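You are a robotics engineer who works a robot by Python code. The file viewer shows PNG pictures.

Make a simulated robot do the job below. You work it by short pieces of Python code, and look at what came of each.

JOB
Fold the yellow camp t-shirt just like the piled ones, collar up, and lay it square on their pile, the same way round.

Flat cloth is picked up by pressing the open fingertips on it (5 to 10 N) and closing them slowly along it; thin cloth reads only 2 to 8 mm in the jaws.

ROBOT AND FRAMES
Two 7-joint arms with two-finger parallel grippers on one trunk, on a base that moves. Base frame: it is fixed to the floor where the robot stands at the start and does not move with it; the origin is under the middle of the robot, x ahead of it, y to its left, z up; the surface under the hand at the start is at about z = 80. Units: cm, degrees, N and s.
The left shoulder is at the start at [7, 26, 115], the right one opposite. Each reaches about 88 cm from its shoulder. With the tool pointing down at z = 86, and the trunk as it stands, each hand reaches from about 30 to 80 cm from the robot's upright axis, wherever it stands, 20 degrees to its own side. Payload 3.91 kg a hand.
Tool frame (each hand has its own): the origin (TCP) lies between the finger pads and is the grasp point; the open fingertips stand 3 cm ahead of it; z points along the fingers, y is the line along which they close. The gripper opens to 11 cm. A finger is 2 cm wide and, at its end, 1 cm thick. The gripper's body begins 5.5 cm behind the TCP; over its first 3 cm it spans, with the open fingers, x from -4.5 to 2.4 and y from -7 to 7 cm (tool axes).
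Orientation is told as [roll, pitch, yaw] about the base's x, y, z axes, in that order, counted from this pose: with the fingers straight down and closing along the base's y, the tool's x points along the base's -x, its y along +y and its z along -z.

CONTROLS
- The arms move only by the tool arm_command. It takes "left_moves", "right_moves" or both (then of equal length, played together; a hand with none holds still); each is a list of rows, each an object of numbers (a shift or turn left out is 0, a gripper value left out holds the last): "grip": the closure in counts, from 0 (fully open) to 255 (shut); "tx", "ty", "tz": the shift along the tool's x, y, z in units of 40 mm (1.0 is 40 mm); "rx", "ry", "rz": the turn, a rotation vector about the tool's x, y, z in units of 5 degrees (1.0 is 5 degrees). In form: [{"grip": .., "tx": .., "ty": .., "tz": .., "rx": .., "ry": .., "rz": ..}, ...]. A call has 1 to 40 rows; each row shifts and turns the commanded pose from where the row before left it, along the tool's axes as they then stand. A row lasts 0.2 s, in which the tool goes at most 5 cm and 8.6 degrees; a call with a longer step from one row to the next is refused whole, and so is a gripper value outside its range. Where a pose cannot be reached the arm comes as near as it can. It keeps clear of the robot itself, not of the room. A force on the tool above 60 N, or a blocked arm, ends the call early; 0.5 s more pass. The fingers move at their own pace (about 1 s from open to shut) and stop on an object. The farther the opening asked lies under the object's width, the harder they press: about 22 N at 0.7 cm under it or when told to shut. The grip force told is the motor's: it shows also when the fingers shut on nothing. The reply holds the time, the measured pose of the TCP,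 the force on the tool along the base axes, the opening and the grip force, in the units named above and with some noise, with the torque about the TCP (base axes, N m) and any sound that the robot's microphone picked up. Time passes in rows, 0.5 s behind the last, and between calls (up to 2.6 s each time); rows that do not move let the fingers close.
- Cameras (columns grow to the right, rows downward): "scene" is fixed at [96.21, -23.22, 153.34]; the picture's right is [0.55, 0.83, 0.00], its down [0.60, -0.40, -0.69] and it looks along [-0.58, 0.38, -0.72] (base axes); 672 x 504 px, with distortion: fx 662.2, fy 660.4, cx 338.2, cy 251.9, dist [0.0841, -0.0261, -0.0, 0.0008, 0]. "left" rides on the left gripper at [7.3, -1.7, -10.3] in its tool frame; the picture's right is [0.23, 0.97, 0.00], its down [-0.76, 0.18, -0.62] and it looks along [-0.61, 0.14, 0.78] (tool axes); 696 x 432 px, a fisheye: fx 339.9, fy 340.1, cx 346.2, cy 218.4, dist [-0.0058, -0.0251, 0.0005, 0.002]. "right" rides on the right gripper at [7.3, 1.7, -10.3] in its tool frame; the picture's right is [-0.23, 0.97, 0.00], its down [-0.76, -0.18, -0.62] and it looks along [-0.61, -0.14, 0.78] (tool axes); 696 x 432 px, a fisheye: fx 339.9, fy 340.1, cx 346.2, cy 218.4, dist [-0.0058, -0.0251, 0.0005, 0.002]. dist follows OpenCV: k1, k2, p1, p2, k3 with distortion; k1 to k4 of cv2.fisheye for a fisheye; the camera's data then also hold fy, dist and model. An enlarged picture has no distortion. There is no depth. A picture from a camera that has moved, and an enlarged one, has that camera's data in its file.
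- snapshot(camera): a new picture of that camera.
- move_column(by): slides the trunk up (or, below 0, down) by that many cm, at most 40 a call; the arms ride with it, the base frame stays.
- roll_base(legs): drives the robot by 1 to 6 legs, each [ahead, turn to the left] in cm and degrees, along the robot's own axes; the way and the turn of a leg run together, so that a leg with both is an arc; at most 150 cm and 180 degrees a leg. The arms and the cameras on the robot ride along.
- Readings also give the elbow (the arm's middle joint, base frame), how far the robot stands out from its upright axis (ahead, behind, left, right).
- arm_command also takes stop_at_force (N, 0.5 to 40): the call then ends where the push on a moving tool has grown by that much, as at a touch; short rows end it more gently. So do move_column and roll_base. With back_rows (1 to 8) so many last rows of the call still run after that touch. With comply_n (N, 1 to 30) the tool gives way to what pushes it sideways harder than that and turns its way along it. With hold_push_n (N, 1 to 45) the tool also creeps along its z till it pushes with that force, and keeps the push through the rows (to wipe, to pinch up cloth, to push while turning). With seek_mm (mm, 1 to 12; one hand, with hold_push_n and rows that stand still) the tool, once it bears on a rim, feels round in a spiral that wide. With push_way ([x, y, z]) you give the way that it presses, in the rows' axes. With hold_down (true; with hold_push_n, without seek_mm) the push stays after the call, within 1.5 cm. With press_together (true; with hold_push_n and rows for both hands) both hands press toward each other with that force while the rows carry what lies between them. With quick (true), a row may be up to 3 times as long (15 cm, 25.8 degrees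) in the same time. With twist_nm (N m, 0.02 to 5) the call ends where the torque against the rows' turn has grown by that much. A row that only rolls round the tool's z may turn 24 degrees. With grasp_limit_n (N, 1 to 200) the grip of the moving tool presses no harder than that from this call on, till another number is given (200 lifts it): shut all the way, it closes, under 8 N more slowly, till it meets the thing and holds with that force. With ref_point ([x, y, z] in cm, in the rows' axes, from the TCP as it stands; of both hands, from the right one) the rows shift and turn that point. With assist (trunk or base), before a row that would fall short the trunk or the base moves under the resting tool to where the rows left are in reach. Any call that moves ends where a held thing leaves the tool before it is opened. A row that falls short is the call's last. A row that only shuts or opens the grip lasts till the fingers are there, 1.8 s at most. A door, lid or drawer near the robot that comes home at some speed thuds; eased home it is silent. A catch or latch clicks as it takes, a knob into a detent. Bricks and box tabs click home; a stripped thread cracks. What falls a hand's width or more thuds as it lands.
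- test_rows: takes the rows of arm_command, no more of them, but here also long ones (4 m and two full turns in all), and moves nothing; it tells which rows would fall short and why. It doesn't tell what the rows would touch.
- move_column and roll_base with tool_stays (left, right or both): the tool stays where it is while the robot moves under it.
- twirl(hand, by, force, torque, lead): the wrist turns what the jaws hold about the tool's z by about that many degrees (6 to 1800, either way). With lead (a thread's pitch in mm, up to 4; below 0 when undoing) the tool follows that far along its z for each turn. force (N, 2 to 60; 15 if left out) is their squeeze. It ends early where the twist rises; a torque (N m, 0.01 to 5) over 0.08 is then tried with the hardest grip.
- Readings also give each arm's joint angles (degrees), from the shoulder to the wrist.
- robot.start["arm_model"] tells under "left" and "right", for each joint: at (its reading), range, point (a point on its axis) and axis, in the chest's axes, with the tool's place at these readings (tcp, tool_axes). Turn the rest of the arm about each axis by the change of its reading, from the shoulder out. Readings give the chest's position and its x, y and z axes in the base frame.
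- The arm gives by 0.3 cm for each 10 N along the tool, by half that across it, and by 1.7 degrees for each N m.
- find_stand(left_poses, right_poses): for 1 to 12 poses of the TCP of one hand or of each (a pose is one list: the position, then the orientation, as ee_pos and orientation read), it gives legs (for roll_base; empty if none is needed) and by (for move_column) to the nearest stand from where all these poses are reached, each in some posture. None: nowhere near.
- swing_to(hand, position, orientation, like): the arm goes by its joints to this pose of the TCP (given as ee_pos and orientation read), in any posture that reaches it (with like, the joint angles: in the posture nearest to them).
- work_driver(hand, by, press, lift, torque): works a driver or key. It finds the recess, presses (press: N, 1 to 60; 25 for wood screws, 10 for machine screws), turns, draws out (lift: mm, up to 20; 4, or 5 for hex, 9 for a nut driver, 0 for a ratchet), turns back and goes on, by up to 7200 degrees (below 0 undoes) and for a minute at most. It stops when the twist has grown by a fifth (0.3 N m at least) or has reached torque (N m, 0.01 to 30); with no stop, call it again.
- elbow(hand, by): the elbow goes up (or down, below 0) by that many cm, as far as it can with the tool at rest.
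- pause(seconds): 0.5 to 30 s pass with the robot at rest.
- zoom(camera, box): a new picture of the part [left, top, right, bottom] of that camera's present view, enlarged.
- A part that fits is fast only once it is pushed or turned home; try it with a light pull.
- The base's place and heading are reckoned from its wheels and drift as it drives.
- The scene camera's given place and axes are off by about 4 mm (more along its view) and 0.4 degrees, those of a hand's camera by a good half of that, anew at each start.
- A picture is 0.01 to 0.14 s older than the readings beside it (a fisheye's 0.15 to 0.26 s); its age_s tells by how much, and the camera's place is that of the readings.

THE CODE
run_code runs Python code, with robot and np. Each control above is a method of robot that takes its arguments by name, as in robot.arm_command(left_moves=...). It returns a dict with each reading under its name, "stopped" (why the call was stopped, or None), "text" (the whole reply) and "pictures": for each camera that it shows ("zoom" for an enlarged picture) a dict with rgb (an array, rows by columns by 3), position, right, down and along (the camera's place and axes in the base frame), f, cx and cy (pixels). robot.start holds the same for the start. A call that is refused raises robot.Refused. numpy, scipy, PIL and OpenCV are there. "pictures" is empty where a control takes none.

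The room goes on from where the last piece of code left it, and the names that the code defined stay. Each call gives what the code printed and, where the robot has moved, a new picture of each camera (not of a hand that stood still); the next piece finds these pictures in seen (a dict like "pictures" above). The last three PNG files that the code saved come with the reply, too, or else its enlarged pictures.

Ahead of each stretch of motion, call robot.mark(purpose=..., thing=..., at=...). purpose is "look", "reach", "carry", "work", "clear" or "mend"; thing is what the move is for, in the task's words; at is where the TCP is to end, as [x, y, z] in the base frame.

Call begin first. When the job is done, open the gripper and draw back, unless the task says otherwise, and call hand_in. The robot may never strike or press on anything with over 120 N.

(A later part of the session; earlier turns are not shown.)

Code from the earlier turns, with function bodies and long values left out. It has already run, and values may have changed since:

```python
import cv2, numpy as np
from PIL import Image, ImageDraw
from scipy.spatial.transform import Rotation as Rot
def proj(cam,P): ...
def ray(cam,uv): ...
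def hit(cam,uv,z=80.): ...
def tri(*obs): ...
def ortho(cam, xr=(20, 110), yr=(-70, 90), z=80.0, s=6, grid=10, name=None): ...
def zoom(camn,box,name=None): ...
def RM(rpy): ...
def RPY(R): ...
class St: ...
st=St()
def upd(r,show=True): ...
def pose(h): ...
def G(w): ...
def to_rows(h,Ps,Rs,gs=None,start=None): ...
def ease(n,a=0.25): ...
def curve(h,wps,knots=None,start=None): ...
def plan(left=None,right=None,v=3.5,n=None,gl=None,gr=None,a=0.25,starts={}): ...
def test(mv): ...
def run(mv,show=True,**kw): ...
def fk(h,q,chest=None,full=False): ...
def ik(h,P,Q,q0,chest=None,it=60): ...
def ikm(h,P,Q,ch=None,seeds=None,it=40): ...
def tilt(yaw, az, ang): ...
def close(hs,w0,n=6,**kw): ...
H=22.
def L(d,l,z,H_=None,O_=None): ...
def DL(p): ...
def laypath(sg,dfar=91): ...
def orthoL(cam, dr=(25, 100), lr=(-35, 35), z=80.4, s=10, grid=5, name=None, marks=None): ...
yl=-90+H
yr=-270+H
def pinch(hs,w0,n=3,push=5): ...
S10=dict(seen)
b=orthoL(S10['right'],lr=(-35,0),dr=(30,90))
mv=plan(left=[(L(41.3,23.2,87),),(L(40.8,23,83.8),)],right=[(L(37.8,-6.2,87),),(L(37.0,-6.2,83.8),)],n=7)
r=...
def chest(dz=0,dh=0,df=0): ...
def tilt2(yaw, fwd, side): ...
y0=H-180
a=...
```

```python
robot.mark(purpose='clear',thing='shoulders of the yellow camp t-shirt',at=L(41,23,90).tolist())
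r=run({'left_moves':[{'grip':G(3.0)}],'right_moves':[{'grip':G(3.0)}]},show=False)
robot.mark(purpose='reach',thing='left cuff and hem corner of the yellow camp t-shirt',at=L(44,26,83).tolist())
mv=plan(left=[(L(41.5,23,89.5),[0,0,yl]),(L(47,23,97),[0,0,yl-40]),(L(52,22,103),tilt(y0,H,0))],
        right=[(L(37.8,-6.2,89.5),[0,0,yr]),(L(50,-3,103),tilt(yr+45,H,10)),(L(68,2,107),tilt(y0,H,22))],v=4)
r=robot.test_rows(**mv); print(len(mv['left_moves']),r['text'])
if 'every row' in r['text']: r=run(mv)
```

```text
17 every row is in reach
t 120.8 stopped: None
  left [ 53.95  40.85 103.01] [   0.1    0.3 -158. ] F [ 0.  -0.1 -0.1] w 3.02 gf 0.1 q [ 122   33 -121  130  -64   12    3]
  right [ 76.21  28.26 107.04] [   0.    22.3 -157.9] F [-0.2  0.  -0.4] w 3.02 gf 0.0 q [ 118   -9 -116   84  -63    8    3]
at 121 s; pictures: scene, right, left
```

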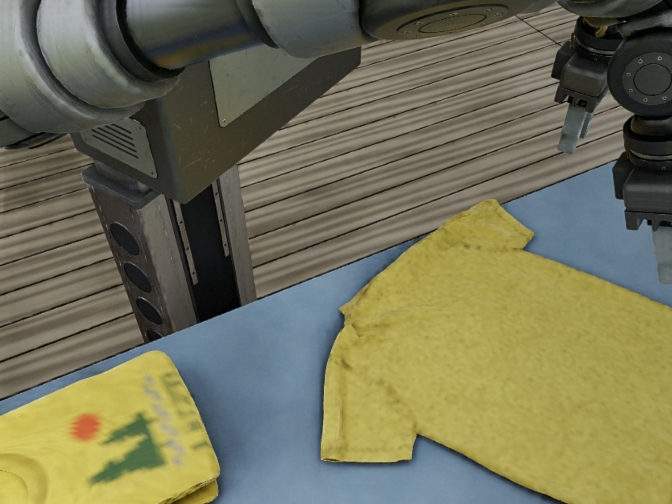

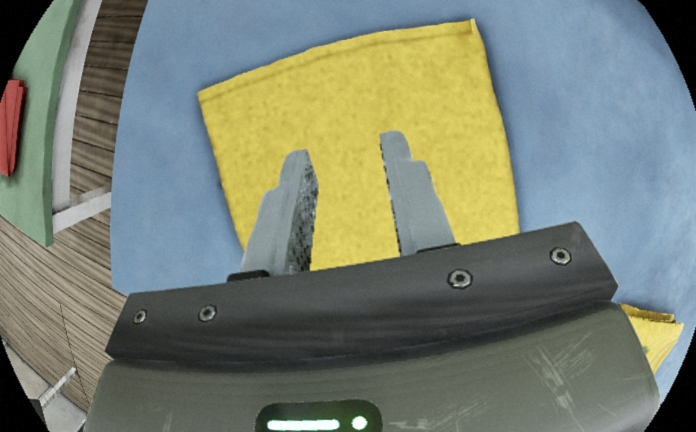

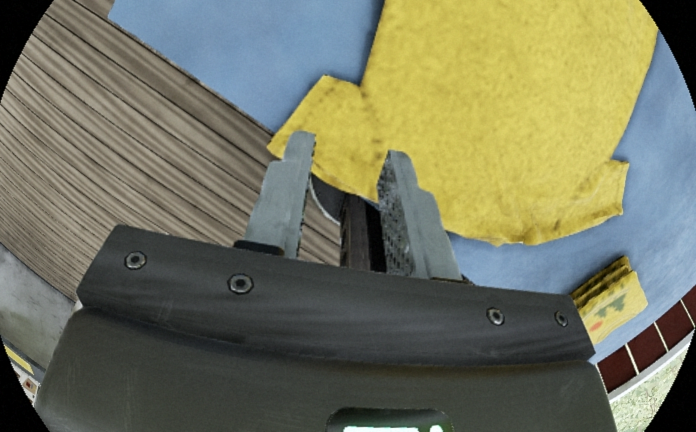

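```python
S11=dict(seen)
zs=zoom('scene',[300,180,672,504],'a.png')
kw=dict(dr=(28,88),lr=(-32,32),s=11,z=80.4)
a=orthoL(S11['left'],**kw); b=orthoL(S11['right'],**kw); c=orthoL(zs,**kw)
Image.fromarray(np.hstack([a,b])).save('b.png'); Image.fromarray(c).save('c.png')
```

```text
at 121 s; pictures: a.png, b.png, c.png
```

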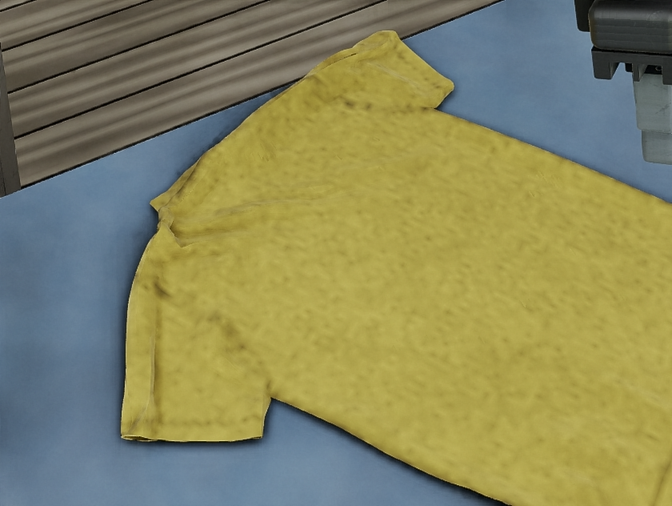

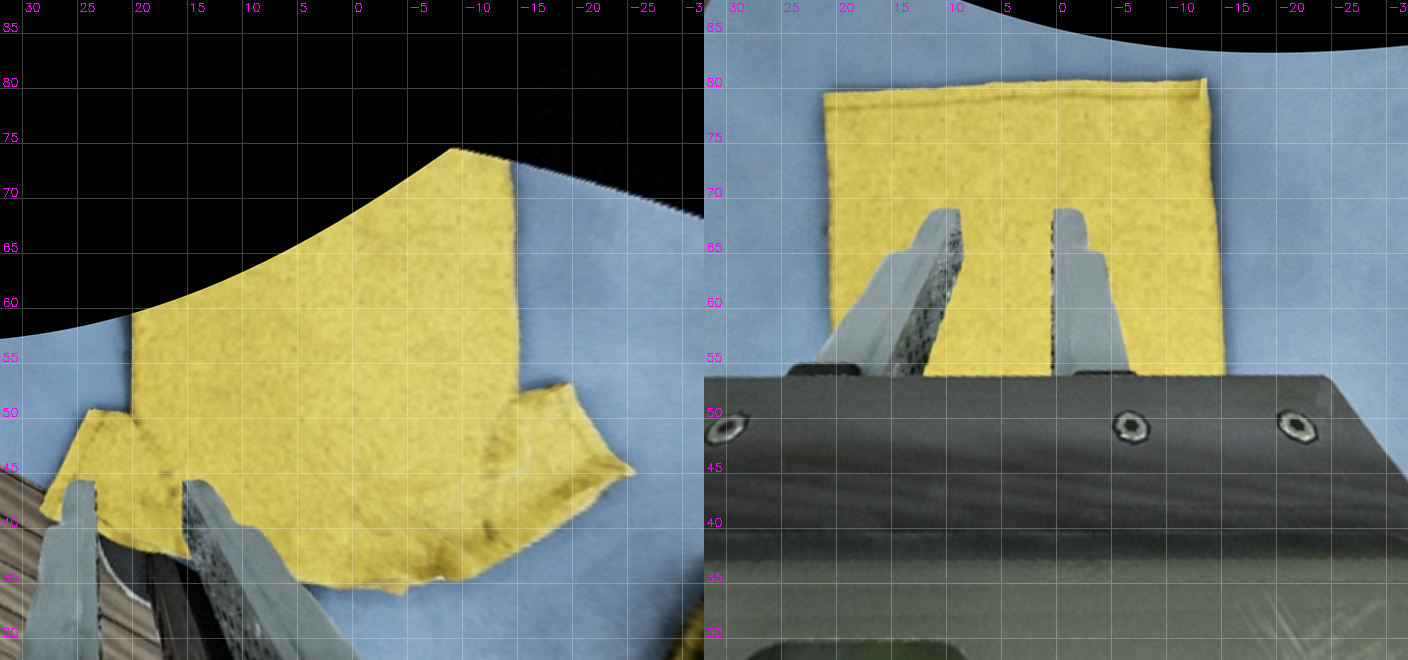

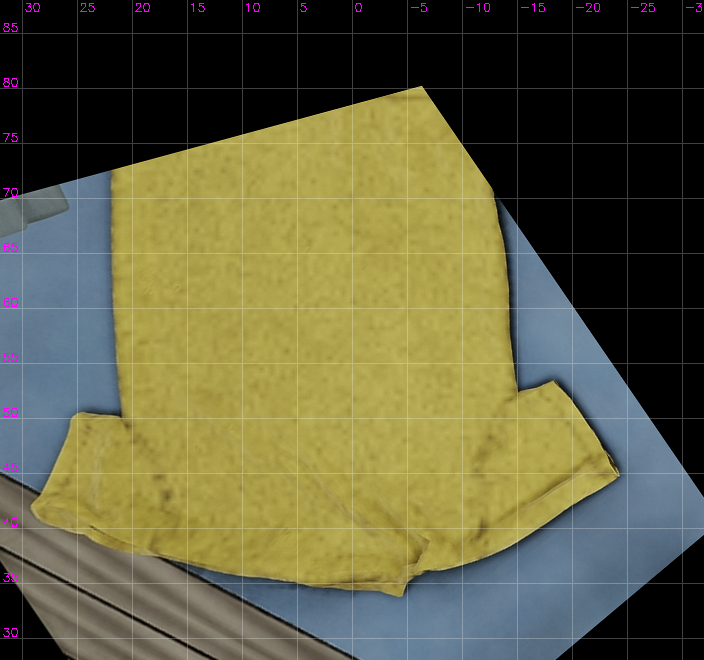

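```python
zs1=zoom('scene',[330,230,442,340],'a.png')
zs2=zoom('scene',[410,185,540,280],'b.png')
zl1=zoom('left',[420,170,600,270],'c.png')
```

```text
at 121 s; pictures: a.png, b.png, c.png
```

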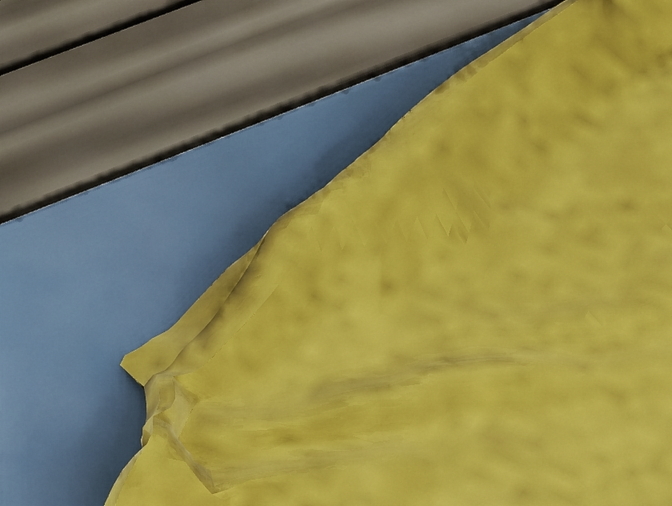

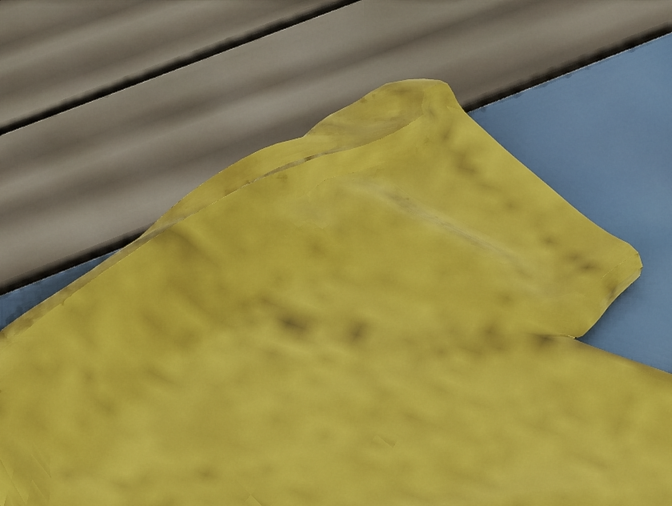

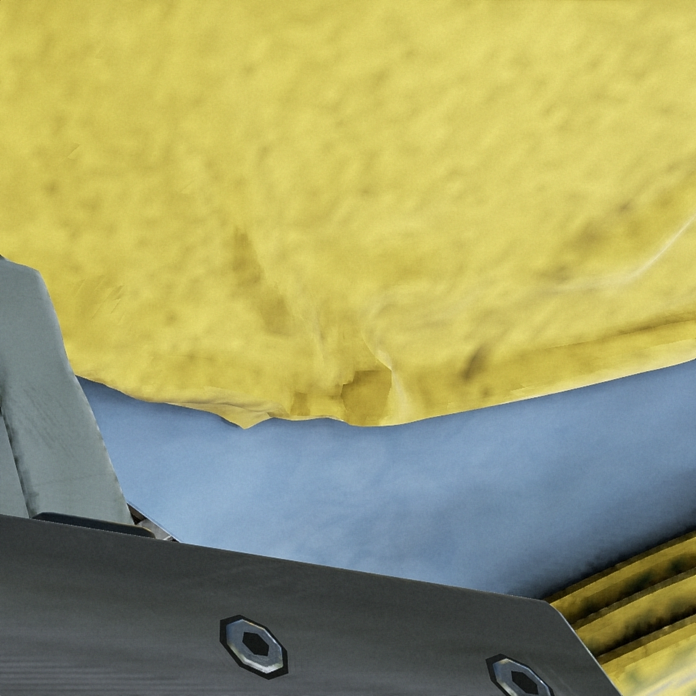

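```python
old=lambda d,l: L(d,l,0,22.,np.array([14.,1.]))
pts={'armL':old(50.3,20.0),'armR':old(52.3,-15.2),'hemL':old(79.6,21.1),'hemR':old(80.7,-13.7),'cuffLt':old(41.5,28.5),'cuffLb':old(50.8,23.9),'cuffRt':old(45.2,-25.7),'cuffRb':old(53.2,-19.9),'neckA':old(34,-4.3)}
H=24.6; O=np.array([13.97,1.07]); y0=H-180
for k,p in pts.items(): print(k,DL(p))
def segd(a,b,c,d,n=12):
    A=a+(b-a)*np.linspace(0,1,n)[:,None]; B=c+(d-c)*np.linspace(0,1,n)[:,None]
    return np.linalg.norm(A[:,None]-B[None],axis=2).min()
def caps(h,q,ch):
    p,R,pts,_=fk(h,q,ch,True)
    return [(pts[1],pts[3],6),(pts[3],pts[4],5),(pts[4],pts[5],5.2),(pts[5],p-R[:,2]*11,4.8),(p-R[:,2]*8-R[:,1]*4-R[:,0],p-R[:,2]*8+R[:,1]*4-R[:,0],3.5),(p-R[:,2]*11,p+R@[7.8,0,-11],2.5),(p-R[:,2]*5,p+R[:,2]*2,1.5)]
def clearance(ql,qr,ch):
    return min(segd(a,b,c,d)-r1-r2 for a,b,r1 in caps('left',ql,ch) for c,d,r2 in caps('right',qr,ch))
def check(seq,ch,verbose=True):
    ql=st.r['left_joint angles']; qr=st.r['right_joint angles']; out=[]
    for (pl,Rl),(pr,Rr) in seq:
        ql,el,al=ik('left',pl,Rl,ql,ch,40); qr,er,ar=ik('right',pr,Rr,qr,ch,40)
        out.append((round(el+al,1),round(er+ar,1),round(clearance(ql,qr,ch),1)))
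        if verbose: print('  ',ql.round(0),qr.round(0),out[-1])
    return [tuple(float(x) for x in o) for o in out]
seq=[((L(46,24.5,83.3),tilt2(y0-15,0,0)),(L(77.5,16.6,83.2),tilt2(y0,38,0))),
     ((L(46,9.8,96),tilt2(y0,0,-5)),(L(77.5,9.8,88),tilt2(y0,35,10))),
     ((L(46,-4,84.5),tilt2(y0+15,0,-15)),(L(77.5,4,83.8),tilt2(y0,33,15)))]
for dz in (0,-6):
  for dh in (0,6,10,14):
    print(dz,dh,check(seq,chest(dz,dh),False))
```

```text
armL [51.15 17.62]
armR [ 51.55 -17.63]
hemL [80.47 17.39]
hemR [ 79.99 -17.42]
cuffLt [42.75 26.51]
cuffLb [51.83 21.49]
cuffRt [ 43.99 -27.8 ]
cuffRb [ 52.24 -22.37]
neckA [33.77 -5.91]
0 0 [(0.0, 54.3, 25.3), (0.0, 295.4, 39.3), (0.0, 226.7, 34.3)]
0 6 [(0.0, 40.6, 20.8), (0.0, 284.3, 36.1), (0.0, 231.2, 33.2)]
0 10 [(0.0, 0.0, 6.4), (0.0, 0.0, 6.1), (0.0, 0.0, 6.7)]
0 14 [(0.0, 0.0, 6.4), (0.0, 0.0, 6.1), (0.0, 0.0, 6.7)]
-6 0 [(0.0, 46.9, 24.8), (0.0, 279.6, 36.5), (0.0, 221.5, 33.4)]
-6 6 [(0.0, 7.7, 9.4), (0.0, 0.0, 6.1), (0.0, 0.0, 6.7)]
-6 10 [(0.0, 0.0, 6.4), (0.0, 0.0, 6.1), (0.0, 0.0, 6.7)]
-6 14 [(0.0, 0.0, 6.4), (0.0, 0.0, 6.0), (0.0, 0.0, 6.7)]
at 121 s; pictures: none, as the robot has not moved
```

```python
robot.mark(purpose='reach',thing='left cuff and hem corner of the yellow camp t-shirt',at=L(46.3,23.8,83.3).tolist())
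r=upd(robot.roll_base(legs=[[0,13]])); print(r['robot x, y, heading'])
mv=plan(left=[(L(46.3,24,88),tilt2(y0-15,0,0))],right=[(L(77,16.5,88),tilt2(y0,36,0))],gl=G(2.8),gr=G(2.8),v=3.5)
r=robot.test_rows(**mv); print(len(mv['left_moves']),r['text'])
if 'every row' in r['text']: r=run(mv)
```

```text
t 122.2 stopped: None
  left [ 44.71  46.74 103.01] [   0.     0.3 -144.8] F [ 0.2  0.1 -0.2] w 3.02 gf 0.1 q [ 122   33 -121  130  -64   12    3]
  right [ 69.35  39.59 106.97] [  -0.2   22.3 -144.8] F [ 0.5  0.  -0.6] w 3.02 gf 0.0 q [ 118   -9 -116   84  -63    8    3]
[23.91, 3.54, 34.4]
8 every row is in reach
t 124.3 stopped: None
  left [46.02 42.17 88.04] [   0.1    0.  -170.6] F [ 0.3  0.  -0.2] w 2.74 gf 0.0 q [ 100   23 -126  124  -58   -9  -20]
  right [77.05 48.11 88.1 ] [   0.    35.8 -155.4] F [ 0.3  0.  -0.5] w 2.72 gf 0.1 q [  82  -23 -117   31  -58  -17  -21]
at 124 s; pictures: scene, right, left
```

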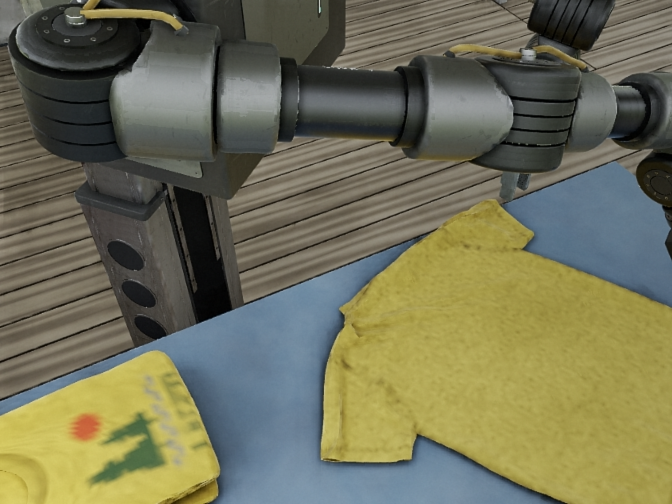

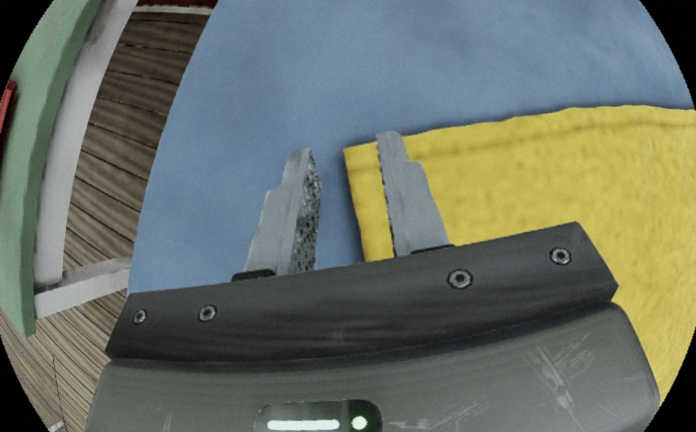

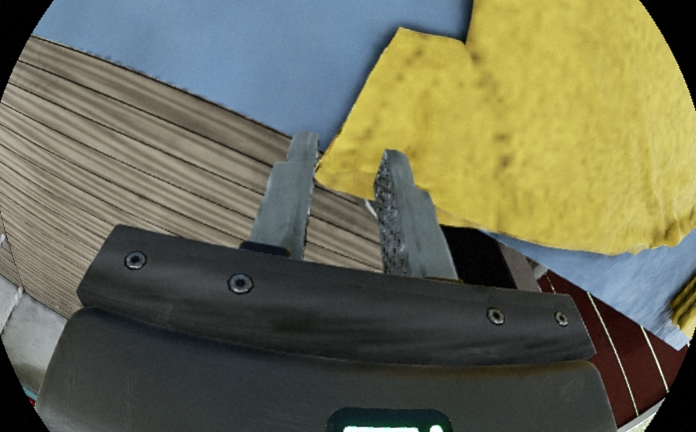

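```python
S12=dict(seen)
def tips(h,P,R,w):
    out=[]
    for sy in (-1,1):
        out.append(np.array([P+R@[sx,sy*(w/2+t),3] for sx,t in ((-1,0),(1,0),(1,1),(-1,1))]))
    return out
def view(cam,dr,lr,s=28,z=80.4,tp=None,grid=1):
    im=orthoL(cam,dr=dr,lr=lr,s=s,z=z,grid=0)
    ov=im.copy()
    for x in range(int(np.ceil(dr[0])),int(dr[1])+1):
        if x%grid==0:
            r_=int(round((dr[1]-x)*s)); cv2.line(ov,(0,r_),(im.shape[1],r_),(255,255,255),2 if x%5==0 else 1)
    for y in range(int(np.ceil(lr[0])),int(lr[1])+1):
        if y%grid==0:
            c=int(round((lr[1]-y)*s)); cv2.line(ov,(c,0),(c,im.shape[0]),(255,255,255),2 if y%5==0 else 1)
    im=cv2.addWeighted(im,0.82,ov,0.18,0)
    for x in range(int(np.ceil(dr[0])),int(dr[1])+1):
        if x%5==0: cv2.putText(im,'%d'%x,(2,int((dr[1]-x)*s)-2),0,0.5,(255,0,255),1)
    for y in range(int(np.ceil(lr[0])),int(lr[1])+1):
        if y%5==0: cv2.putText(im,'%d'%y,(int((lr[1]-y)*s)+2,13),0,0.5,(255,0,255),1)
    for t in tp or []:
        q=DL(t); cv2.polylines(im,[np.stack([(lr[1]-q[:,1])*s,(dr[1]-q[:,0])*s],1).astype(np.int32)],True,(255,0,0),1)
    return im
a=view(S12['left'],(36,56),(10,32),tp=tips('left',L(46.3,24,83.3),tilt2(y0-15,0,0),2.8))
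b=view(S12['right'],(68,88),(4,26),tp=tips('right',L(77,16.5,83.3),tilt2(y0,36,0),2.8))
Image.fromarray(np.hstack([a,b])).save('a.png')
```

```text
at 124 s; pictures: a.png
```

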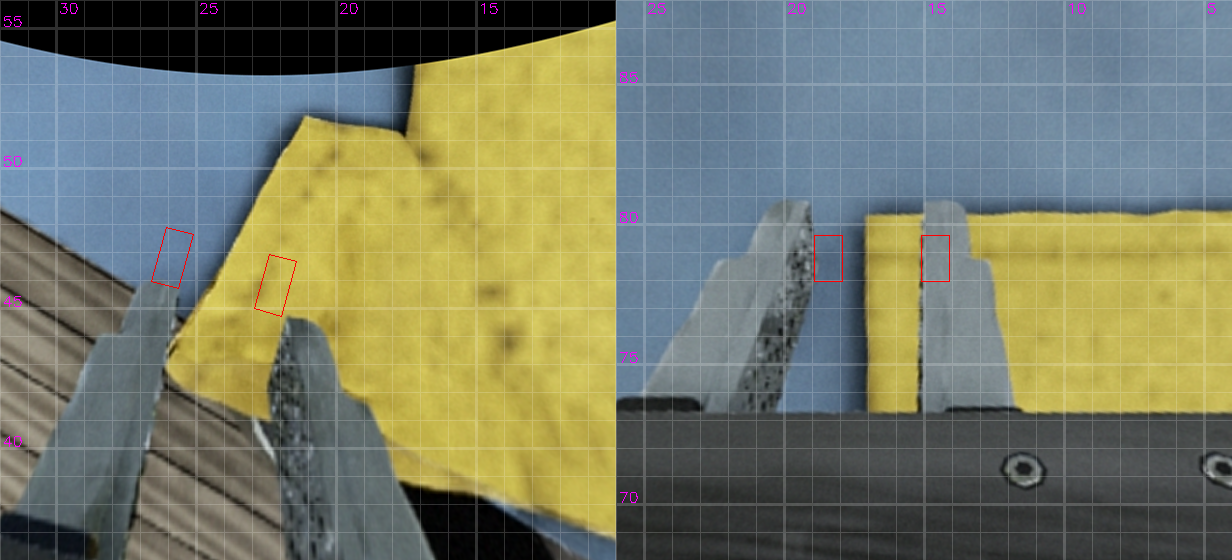

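```python
Rl=tilt2(y0-15,0,0); Rr=tilt2(y0,40,0)
mv=plan(left=[(L(46.1,23.4,83.25),Rl)],right=[(L(77,16.15,83.2),Rr)],n=7,a=0.45)
r=robot.test_rows(**mv); print(len(mv['left_moves']),r['text'])
if 'every row' in r['text']: r=run(mv,stop_at_force=8)
print(DL(pose('left')[0]),DL(pose('right')[0]))
```

```text
7 every row is in reach
t 126.9 stopped: None
  left [46.08 41.6  83.29] [   0.1    0.  -170.5] F [0.3 0.2 0.5] w 2.74 gf 0.1 q [  91   23 -125  119  -59  -14  -23]
  right [77.3  47.84 83.21] [   0.    39.9 -155.5] F [0.2 0.2 0.9] w 2.7 gf 0.1 q [  75  -24 -116   26  -51  -25  -27]
[46.07 23.48] [77.05 16.16]
at 127 s; pictures: scene, right, left
```

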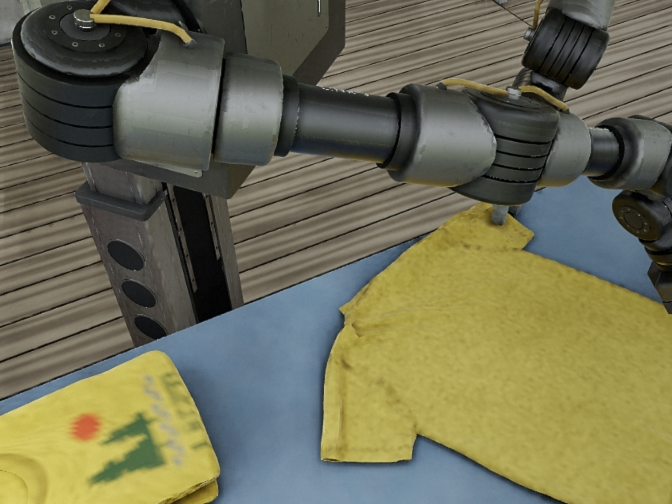

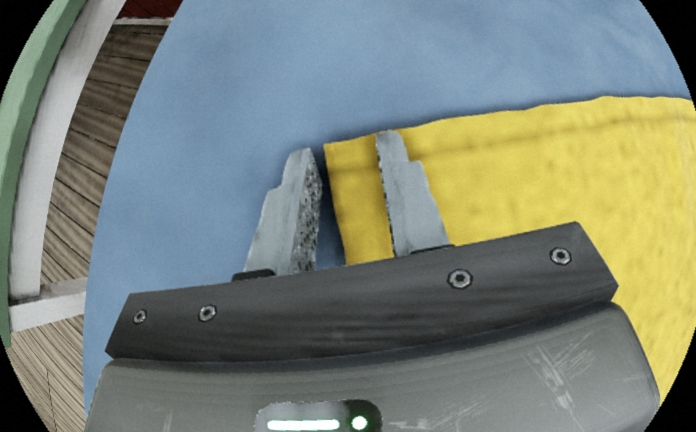

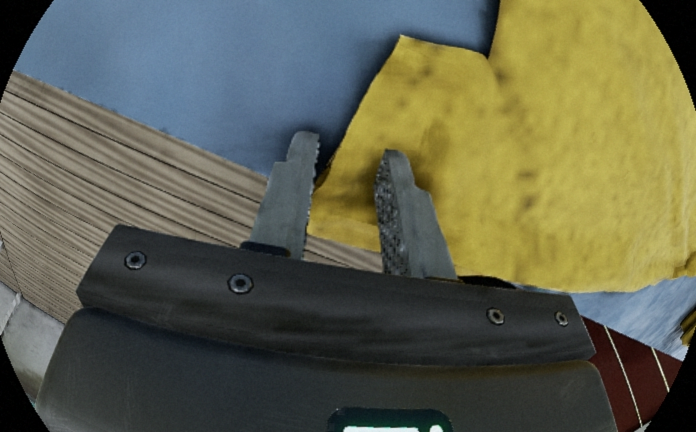

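```python
def pinch2(sh,w0,n=5,push=6,wend=0.3):
    # sh: {hand: shift along tool y in cm during the closing}
    mv={}
    for h,s_ in sh.items():
        ws=np.linspace(w0,wend,n+1)[1:]
        mv[h+'_moves']=[{'grip':G(w),'ty':s_/n/4} for w in ws]+[{'grip':255}]
    return run(mv,hold_push_n=push)
r=pinch2({'left':1.1,'right':1.1},2.7)
print(DL(pose('left')[0]),DL(pose('right')[0]))
zl=zoom('left',[260,60,440,220],'a.png'); zr=zoom('right',[260,60,440,220],'b.png')
```

```text
t 133.2 stopped: None
  left [46.24 40.52 83.22] [   0.1    0.2 -170. ] F [0.5 0.6 5.2] w 0.32 gf 21.8 q [  91   21 -124  119  -59  -15  -21]
  right [77.95 47.01 83.14] [   0.3   40.4 -155.3] F [-1.5  0.5  5.7] w 0.29 gf 7.2 q [  76  -21 -116   31  -51  -27  -25]
[45.76 22.44] [77.3  15.14]
at 133 s; pictures: scene, right, left, a.png, b.png
```

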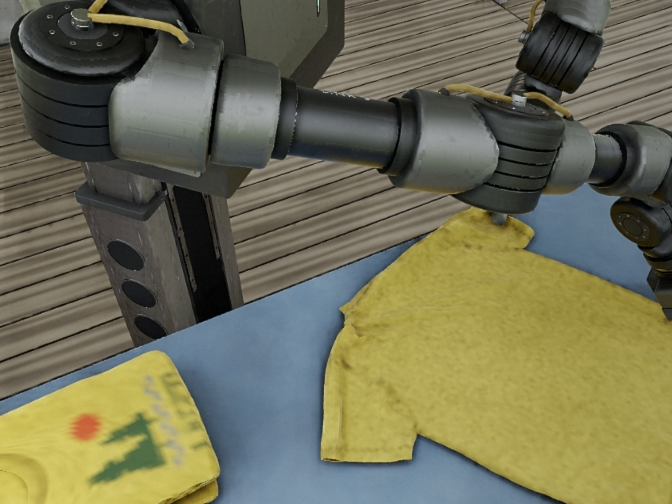

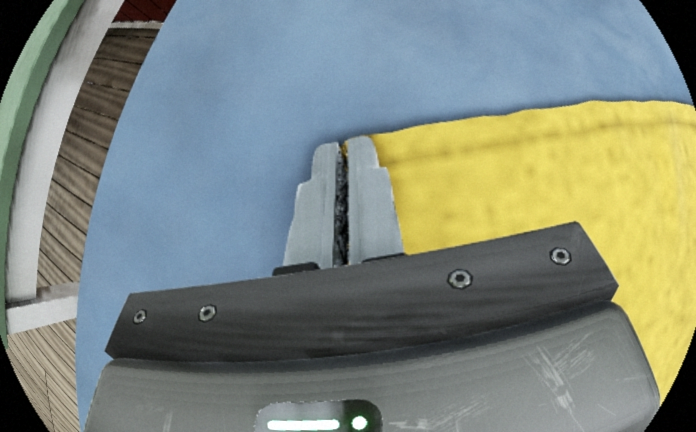

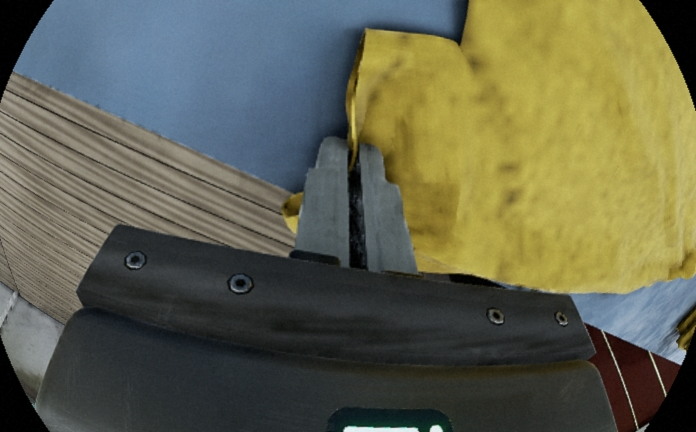

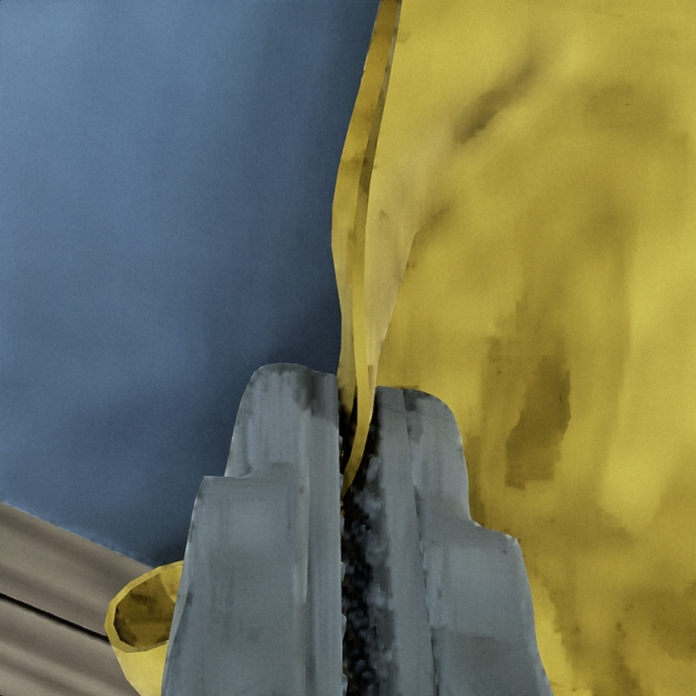

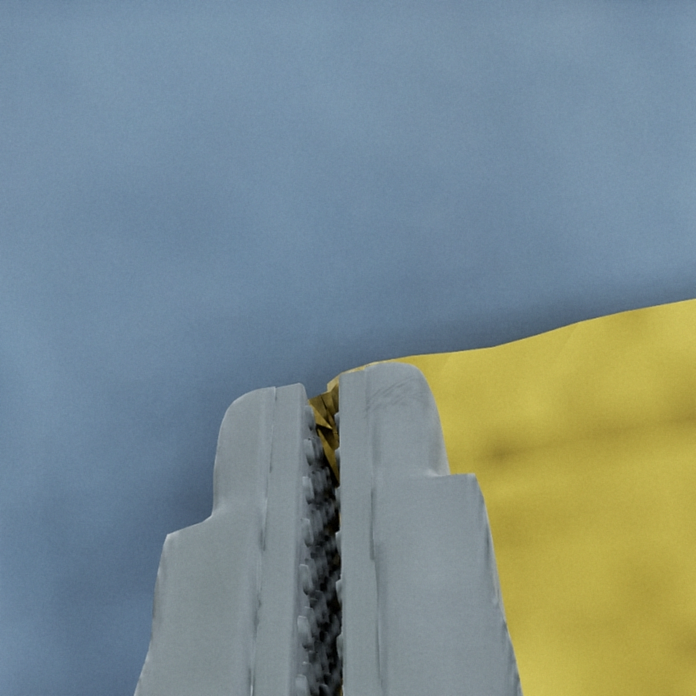

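```python
def tipP(d,l,z,R): return (L(d,l,z)-3*R[:,2],R)
def arc(l0,l1,z0,z1,hgt,t):
    c=(l0+l1)/2; a=(l0-l1)/2; th=np.pi*t
    return c+a*np.cos(th), z0+(z1-z0)*t+hgt*np.sin(th)
for h in ('left','right'):
    p,R=pose(h); print(h,DL(p+3*R[:,2]),(p+3*R[:,2])[2])
WL=[];WR=[]
for t in (0.12,0.25,0.38,0.5,0.63,0.76,0.88,0.96):
    l,z=arc(22.4,-2.7,80.3,81.6,10.3,t); WL.append(tipP(45.8,l,z,tilt2(y0-15+30*t,0,-8*t)))
    l,z=arc(15.1,4.6,80.9,82.0,4.4,t); WR.append(tipP(79.2,l,z,tilt2(y0,40-8*t,15*t)))
robot.mark(purpose='work',thing='yellow camp t-shirt: fold the left side in',at=WL[-1][0].tolist())
mv=plan(left=WL,right=WR,v=2.4,gl=255,gr=255)
r=robot.test_rows(**mv); print(len(mv['left_moves']),r['text'])
if 'every row' in r['text']: r=run(mv)
```

```text
left [45.77 22.43] 80.22002284625893
right [79.24 15.12] 80.85541639432587
18 every row is in reach
t 137.4 stopped: None
  left [56.49 18.03 85.5 ] [   7.3   -1.7 -141.9] F [ 0.5  0.1 -0.3] w 0.3 gf 22.0 q [  89  -10 -114  104  -60   -8   26]
  right [82.93 36.99 84.58] [ -17.    30.9 -164.2] F [ 0.   0.1 -0.1] w 0.29 gf 7.0 q [  80   10 -106   72  -45  -30  -21]
at 137 s; pictures: scene, right, left
```

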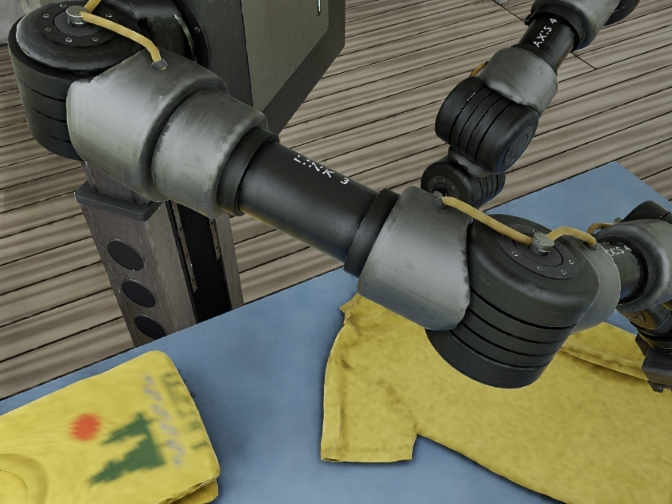

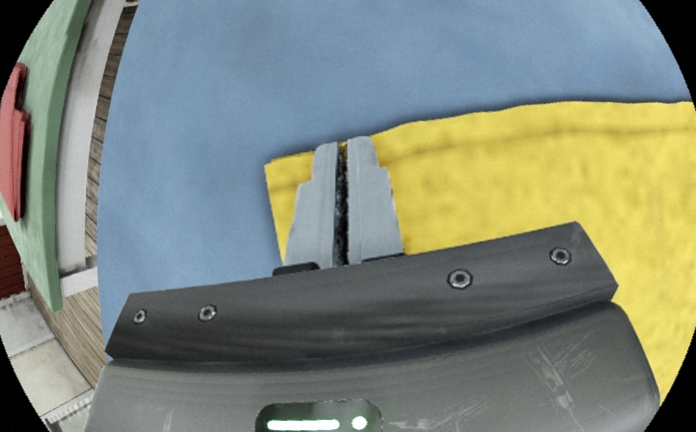

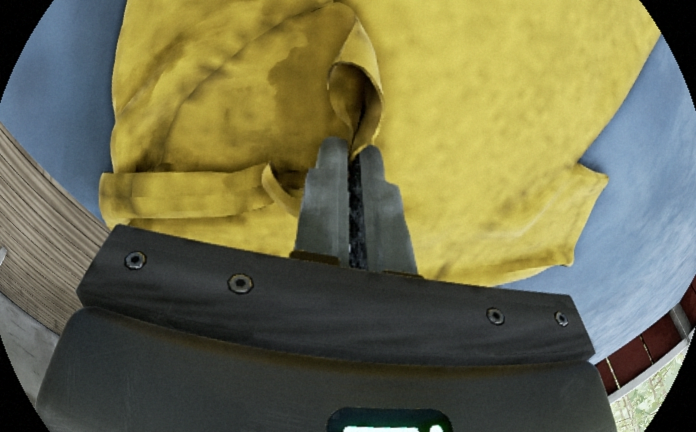

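```python
S13=dict(seen)
a=view(S13['left'],(33,58),(-8,17),z=81,s=25)
b=view(S13['right'],(63,88),(-8,17),z=81,s=25)
Image.fromarray(np.hstack([a,b])).save('a.png')
zl=zoom('left',[80,0,420,260],'b.png')
```

```text
at 137 s; pictures: a.png, b.png
```

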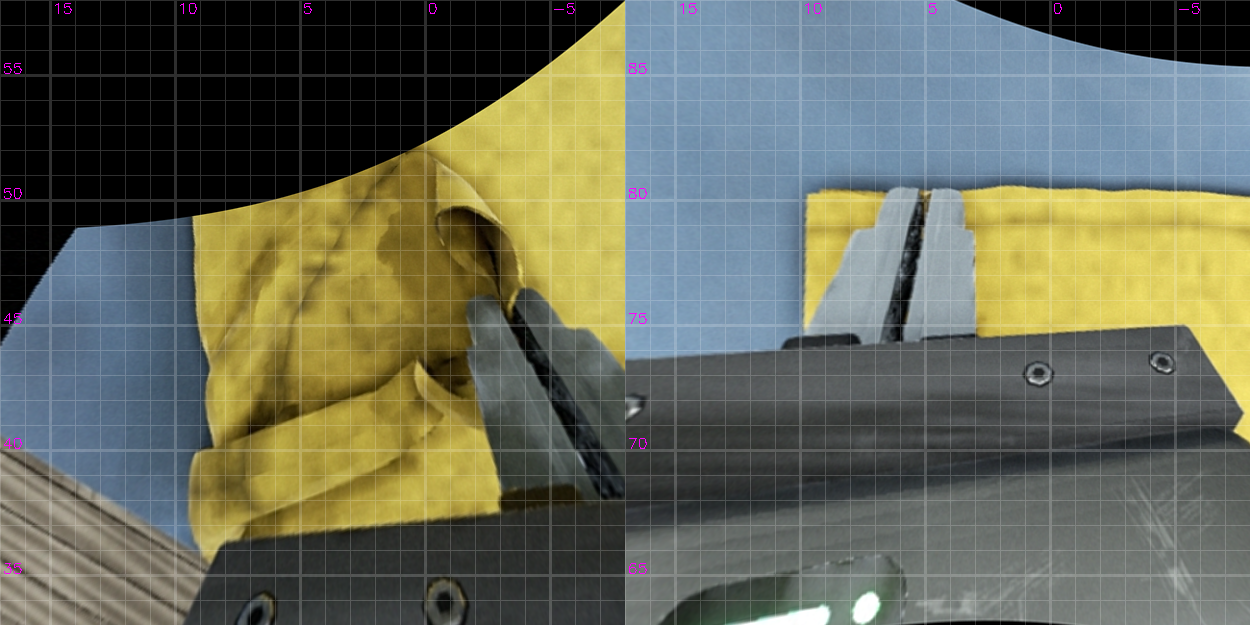

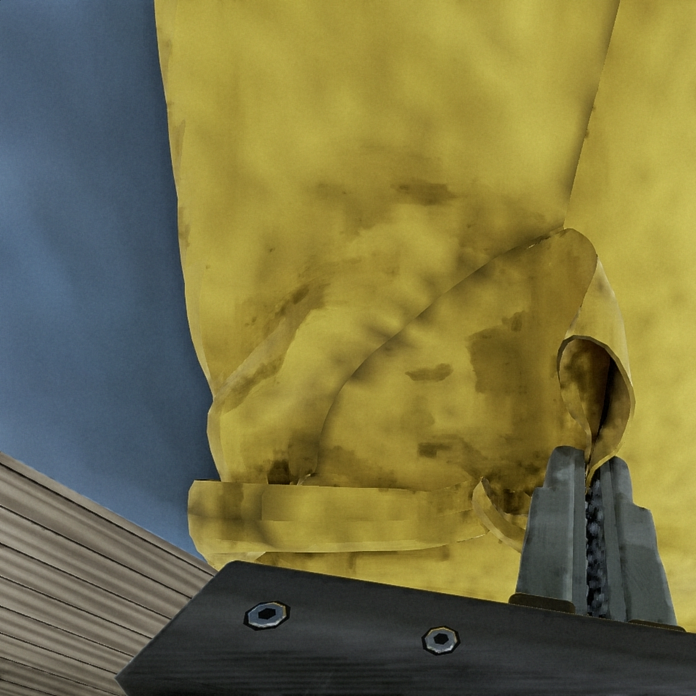

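```python
Rl=tilt2(y0+15,0,-8); Rr=tilt2(y0,32,15)
r=run(plan(left=[tipP(45.8,-2.5,81.5,Rl)],right=[tipP(79.2,4.3,81.8,Rr)],n=3),show=False)
robot.mark(purpose='clear',thing='left side of the yellow camp t-shirt',at=L(47,-7,92).tolist())
mv=plan(left=[tipP(45.8,-3.2,81.5,Rl)],right=[tipP(79.2,3.6,81.8,Rr)],n=3,gl=G(2.2),gr=G(2.2))
r=run(mv,show=False)
mv=plan(left=[tipP(45.9,-5.5,82.3,Rl),tipP(47,-6,89,Rl),(L(54,0,102),tilt2(y0,8,0))],right=[tipP(79.2,1.4,82.6,Rr),tipP(78,0,89,Rr),(L(72,-8,102),tilt2(y0,25,5))],v=3.5)
r=robot.test_rows(**mv); print(len(mv['left_moves']),r['text'])
if 'every row' in r['text']: r=run(mv)
```

```text
9 every row is in reach
t 142.5 stopped: None
  left [ 63.06  23.59 101.95] [  -0.1    7.7 -155.3] F [ 0.1 -0.1  0. ] w 2.21 gf 0.0 q [ 111   -9 -105  101  -70    9   10]
  right [ 82.69  23.76 102.06] [  -5.3   25.  -157.8] F [0.  0.2 0.1] w 2.18 gf 0.1 q [ 106   24 -108  103  -71  -14    0]
at 143 s; pictures: scene, right, left
```

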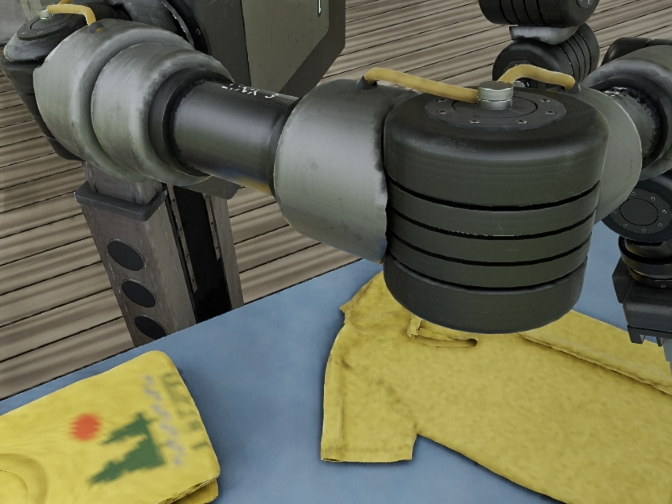

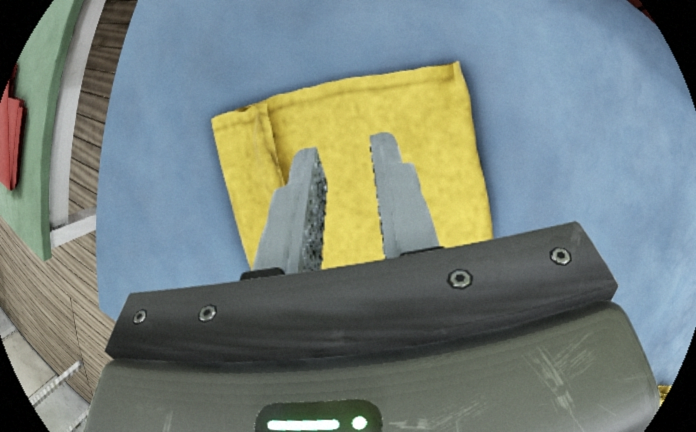

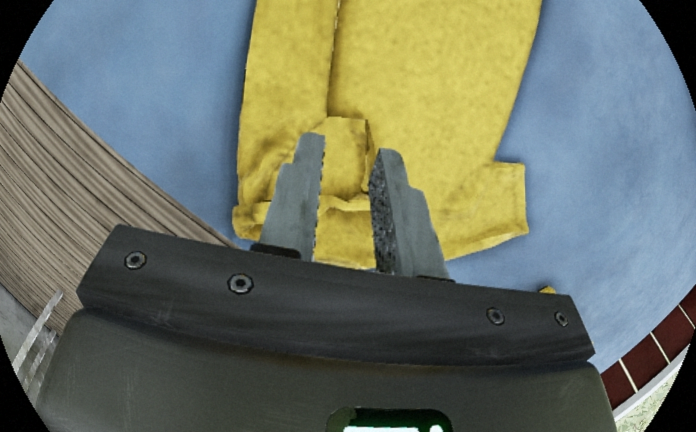

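```python
S14=dict(seen)
kw=dict(dr=(28,88),lr=(-32,18),s=12,z=80.7)
a=orthoL(S14['left'],**kw); b=orthoL(S14['right'],**kw)
Image.fromarray(np.hstack([a,b])).save('a.png')
zl=zoom('left',[220,90,460,280],'b.png')
seq=[((L(77,-16.6,83.2),tilt2(y0,38,0)),(L(47,-25,83.3),tilt2(y0+15,0,0))),
     ((L(77.5,-9.8,88),tilt2(y0,35,-10)),(L(47,-9.8,96),tilt2(y0,0,5))),
     ((L(77.5,-4,83.8),tilt2(y0,33,-15)),(L(47,4,84.5),tilt2(y0-15,0,8)))]
for dh in (-14,-17,-20,-23):
    print(dh); check(seq,chest(0,dh))
```

```text
-14
   [ 66. -21. -81.  29. -39. -49. -65.] [  86.   29. -116.  122.  -68.  -18.  -19.] (np.float64(0.0), np.float64(0.0), np.float64(5.4))
   [ 66.  -1. -71.  60. -54. -52. -52.] [ 104.    8. -110.  125.  -63.   -0.   21.] (np.float64(0.0), np.float64(0.0), np.float64(5.2))
   [ 61.   9. -72.  67. -47. -45. -55.] [  84.  -10. -109.   99.  -65.  -11.   28.] (np.float64(0.0), np.float64(0.0), np.float64(5.6))
-17
   [ 70. -17. -92.  34. -48. -43. -47.] [  86.   26. -116.  119.  -67.  -16.  -21.] (np.float64(0.0), np.float64(0.0), np.float64(5.4))
   [ 72.   3. -83.  64. -57. -45. -37.] [ 104.    6. -109.  122.  -63.    1.   18.] (np.float64(0.0), np.float64(0.0), np.float64(5.2))
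   [ 66.  13. -82.  72. -48. -41. -43.] [  83.  -12. -108.   96.  -66.  -10.   25.] (np.float64(0.0), np.float64(0.0), np.float64(5.6))
-20
   [ 72. -13. -97.  40. -53. -42. -37.] [  86.   22. -116.  117.  -67.  -15.  -23.] (np.float64(0.0), np.float64(0.0), np.float64(5.4))
   [ 74.   7. -88.  69. -59. -43. -29.] [ 104.    3. -109.  119.  -62.    2.   15.] (np.float64(0.0), np.float64(0.0), np.float64(5.2))
   [ 68.  18. -86.  76. -48. -41. -37.] [  82.  -15. -108.   92.  -67.   -9.   22.] (np.float64(0.0), np.float64(0.0), np.float64(5.6))
-23
   [ 74.  -8. -99.  46. -56. -41. -30.] [  87.   19. -115.  114.  -67.  -13.  -25.] (np.float64(0.0), np.float64(0.0), np.float64(5.4))
   [ 76.  11. -91.  73. -60. -42. -23.] [ 104.   -0. -108.  116.  -62.    4.   13.] (np.float64(0.0), np.float64(0.0), np.float64(5.2))
   [ 69.  22. -88.  80. -48. -41. -33.] [  82.  -18. -107.   89.  -68.   -8.   18.] (np.float64(0.0), np.float64(0.0), np.float64(5.6))
at 143 s; pictures: a.png, b.png
```

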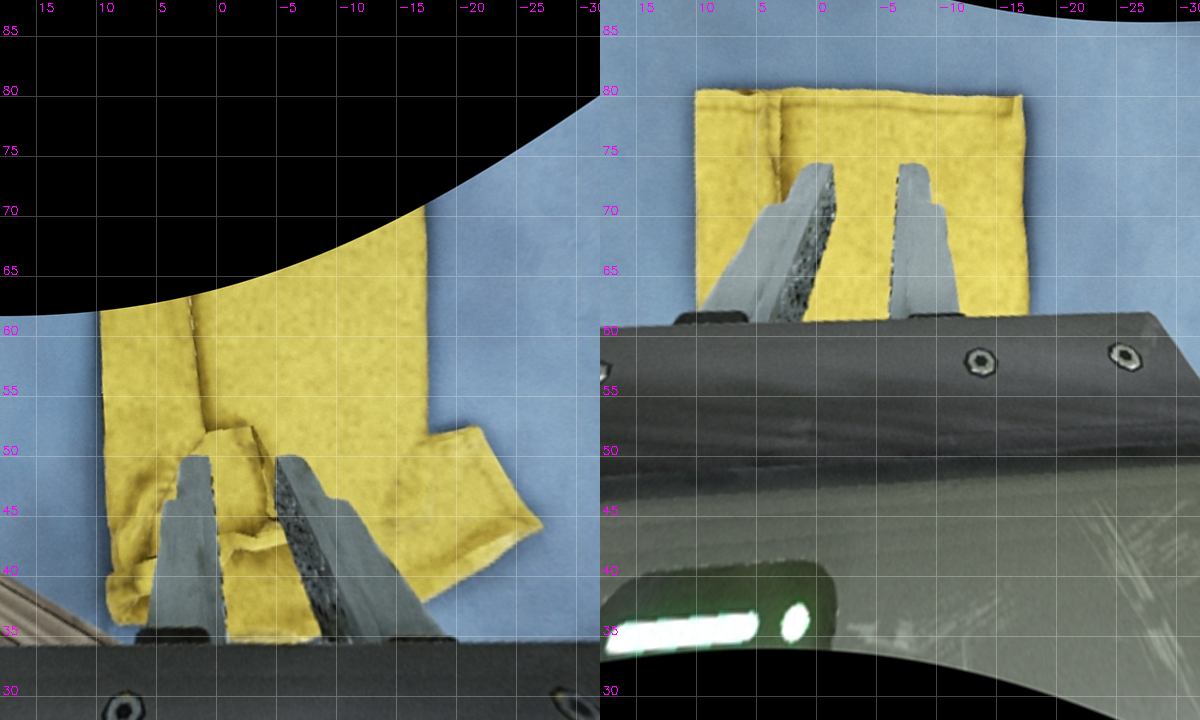

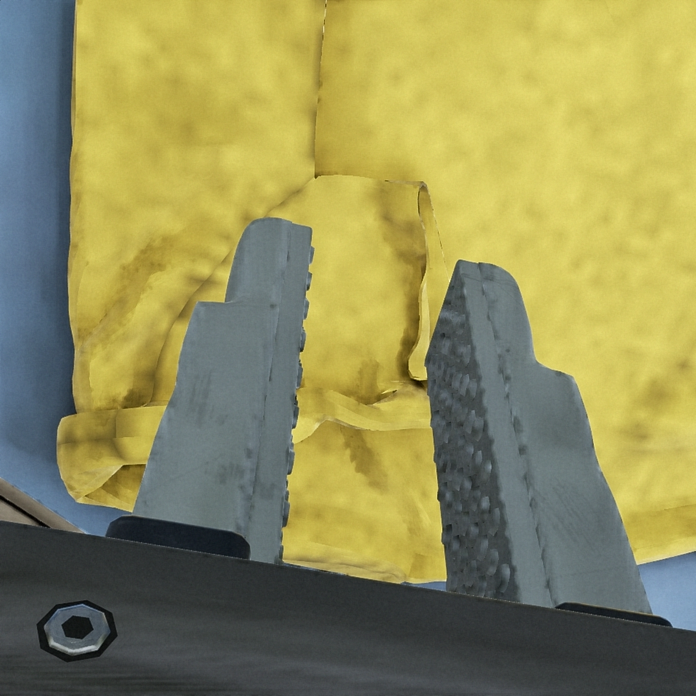

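```python
robot.mark(purpose='reach',thing='right cuff and hem corner of the yellow camp t-shirt',at=L(47.5,-24.5,83.3).tolist())
mv=plan(left=[(L(64,8,101),tilt2(y0+8,18,0)),(L(76,5,97),tilt2(y0+19,30,0))],right=[(L(64,-14,101),tilt2(y0+15,14,0)),(L(54,-12,97),tilt2(y0+34,0,0))],v=4,gl=G(2.8),gr=G(2.8))
r=robot.test_rows(**mv); print(len(mv['left_moves']),r['text'])
if 'every row' in r['text']:
    r=run(mv,show=False)
    r=upd(robot.roll_base(legs=[[0,-19]])); print(r['robot x, y, heading'],DL(pose('left')[0]),DL(pose('right')[0]))
    mv=plan(left=[(L(77,-16.3,88),tilt2(y0,38,0))],right=[(L(47.3,-24.7,88),tilt2(y0+18,0,0))],v=3.5)
    r=robot.test_rows(**mv); print(len(mv['left_moves']),r['text'])
    if 'every row' in r['text']: r=run(mv)
```

```text
9 every row is in reach
t 146.9 stopped: None
  left [88.86 16.78 97.02] [  10.6   28.3 -152.8] F [0.  0.4 0.1] w 2.82 gf 0.1 q [ 100  -10 -117   66  -56   -8   -3]
  right [68.58 -2.23 97.02] [  -0.3    0.  -140.2] F [ 0.1  0.3 -0.1] w 2.78 gf 0.0 q [ 106   26 -112  127  -69    3  -16]
[23.23, 3.51, 16.2] [ 74.63 -16.89] [ 48.28 -25.73]
4 every row is in reach
t 148.8 stopped: None
  left [90.74 18.35 87.92] [   0.1   37.8 -155.3] F [-0.2 -0.1  1.2] w 2.82 gf 0.0 q [  85  -17 -117   47  -58  -23  -15]
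  right [67.23 -1.8  88.01] [   0.3   -0.1 -137.6] F [ 0.   0.  -0.2] w 2.78 gf 0.1 q [  94   23 -116  122  -67   -9  -20]
at 149 s; pictures: scene, right, left
```

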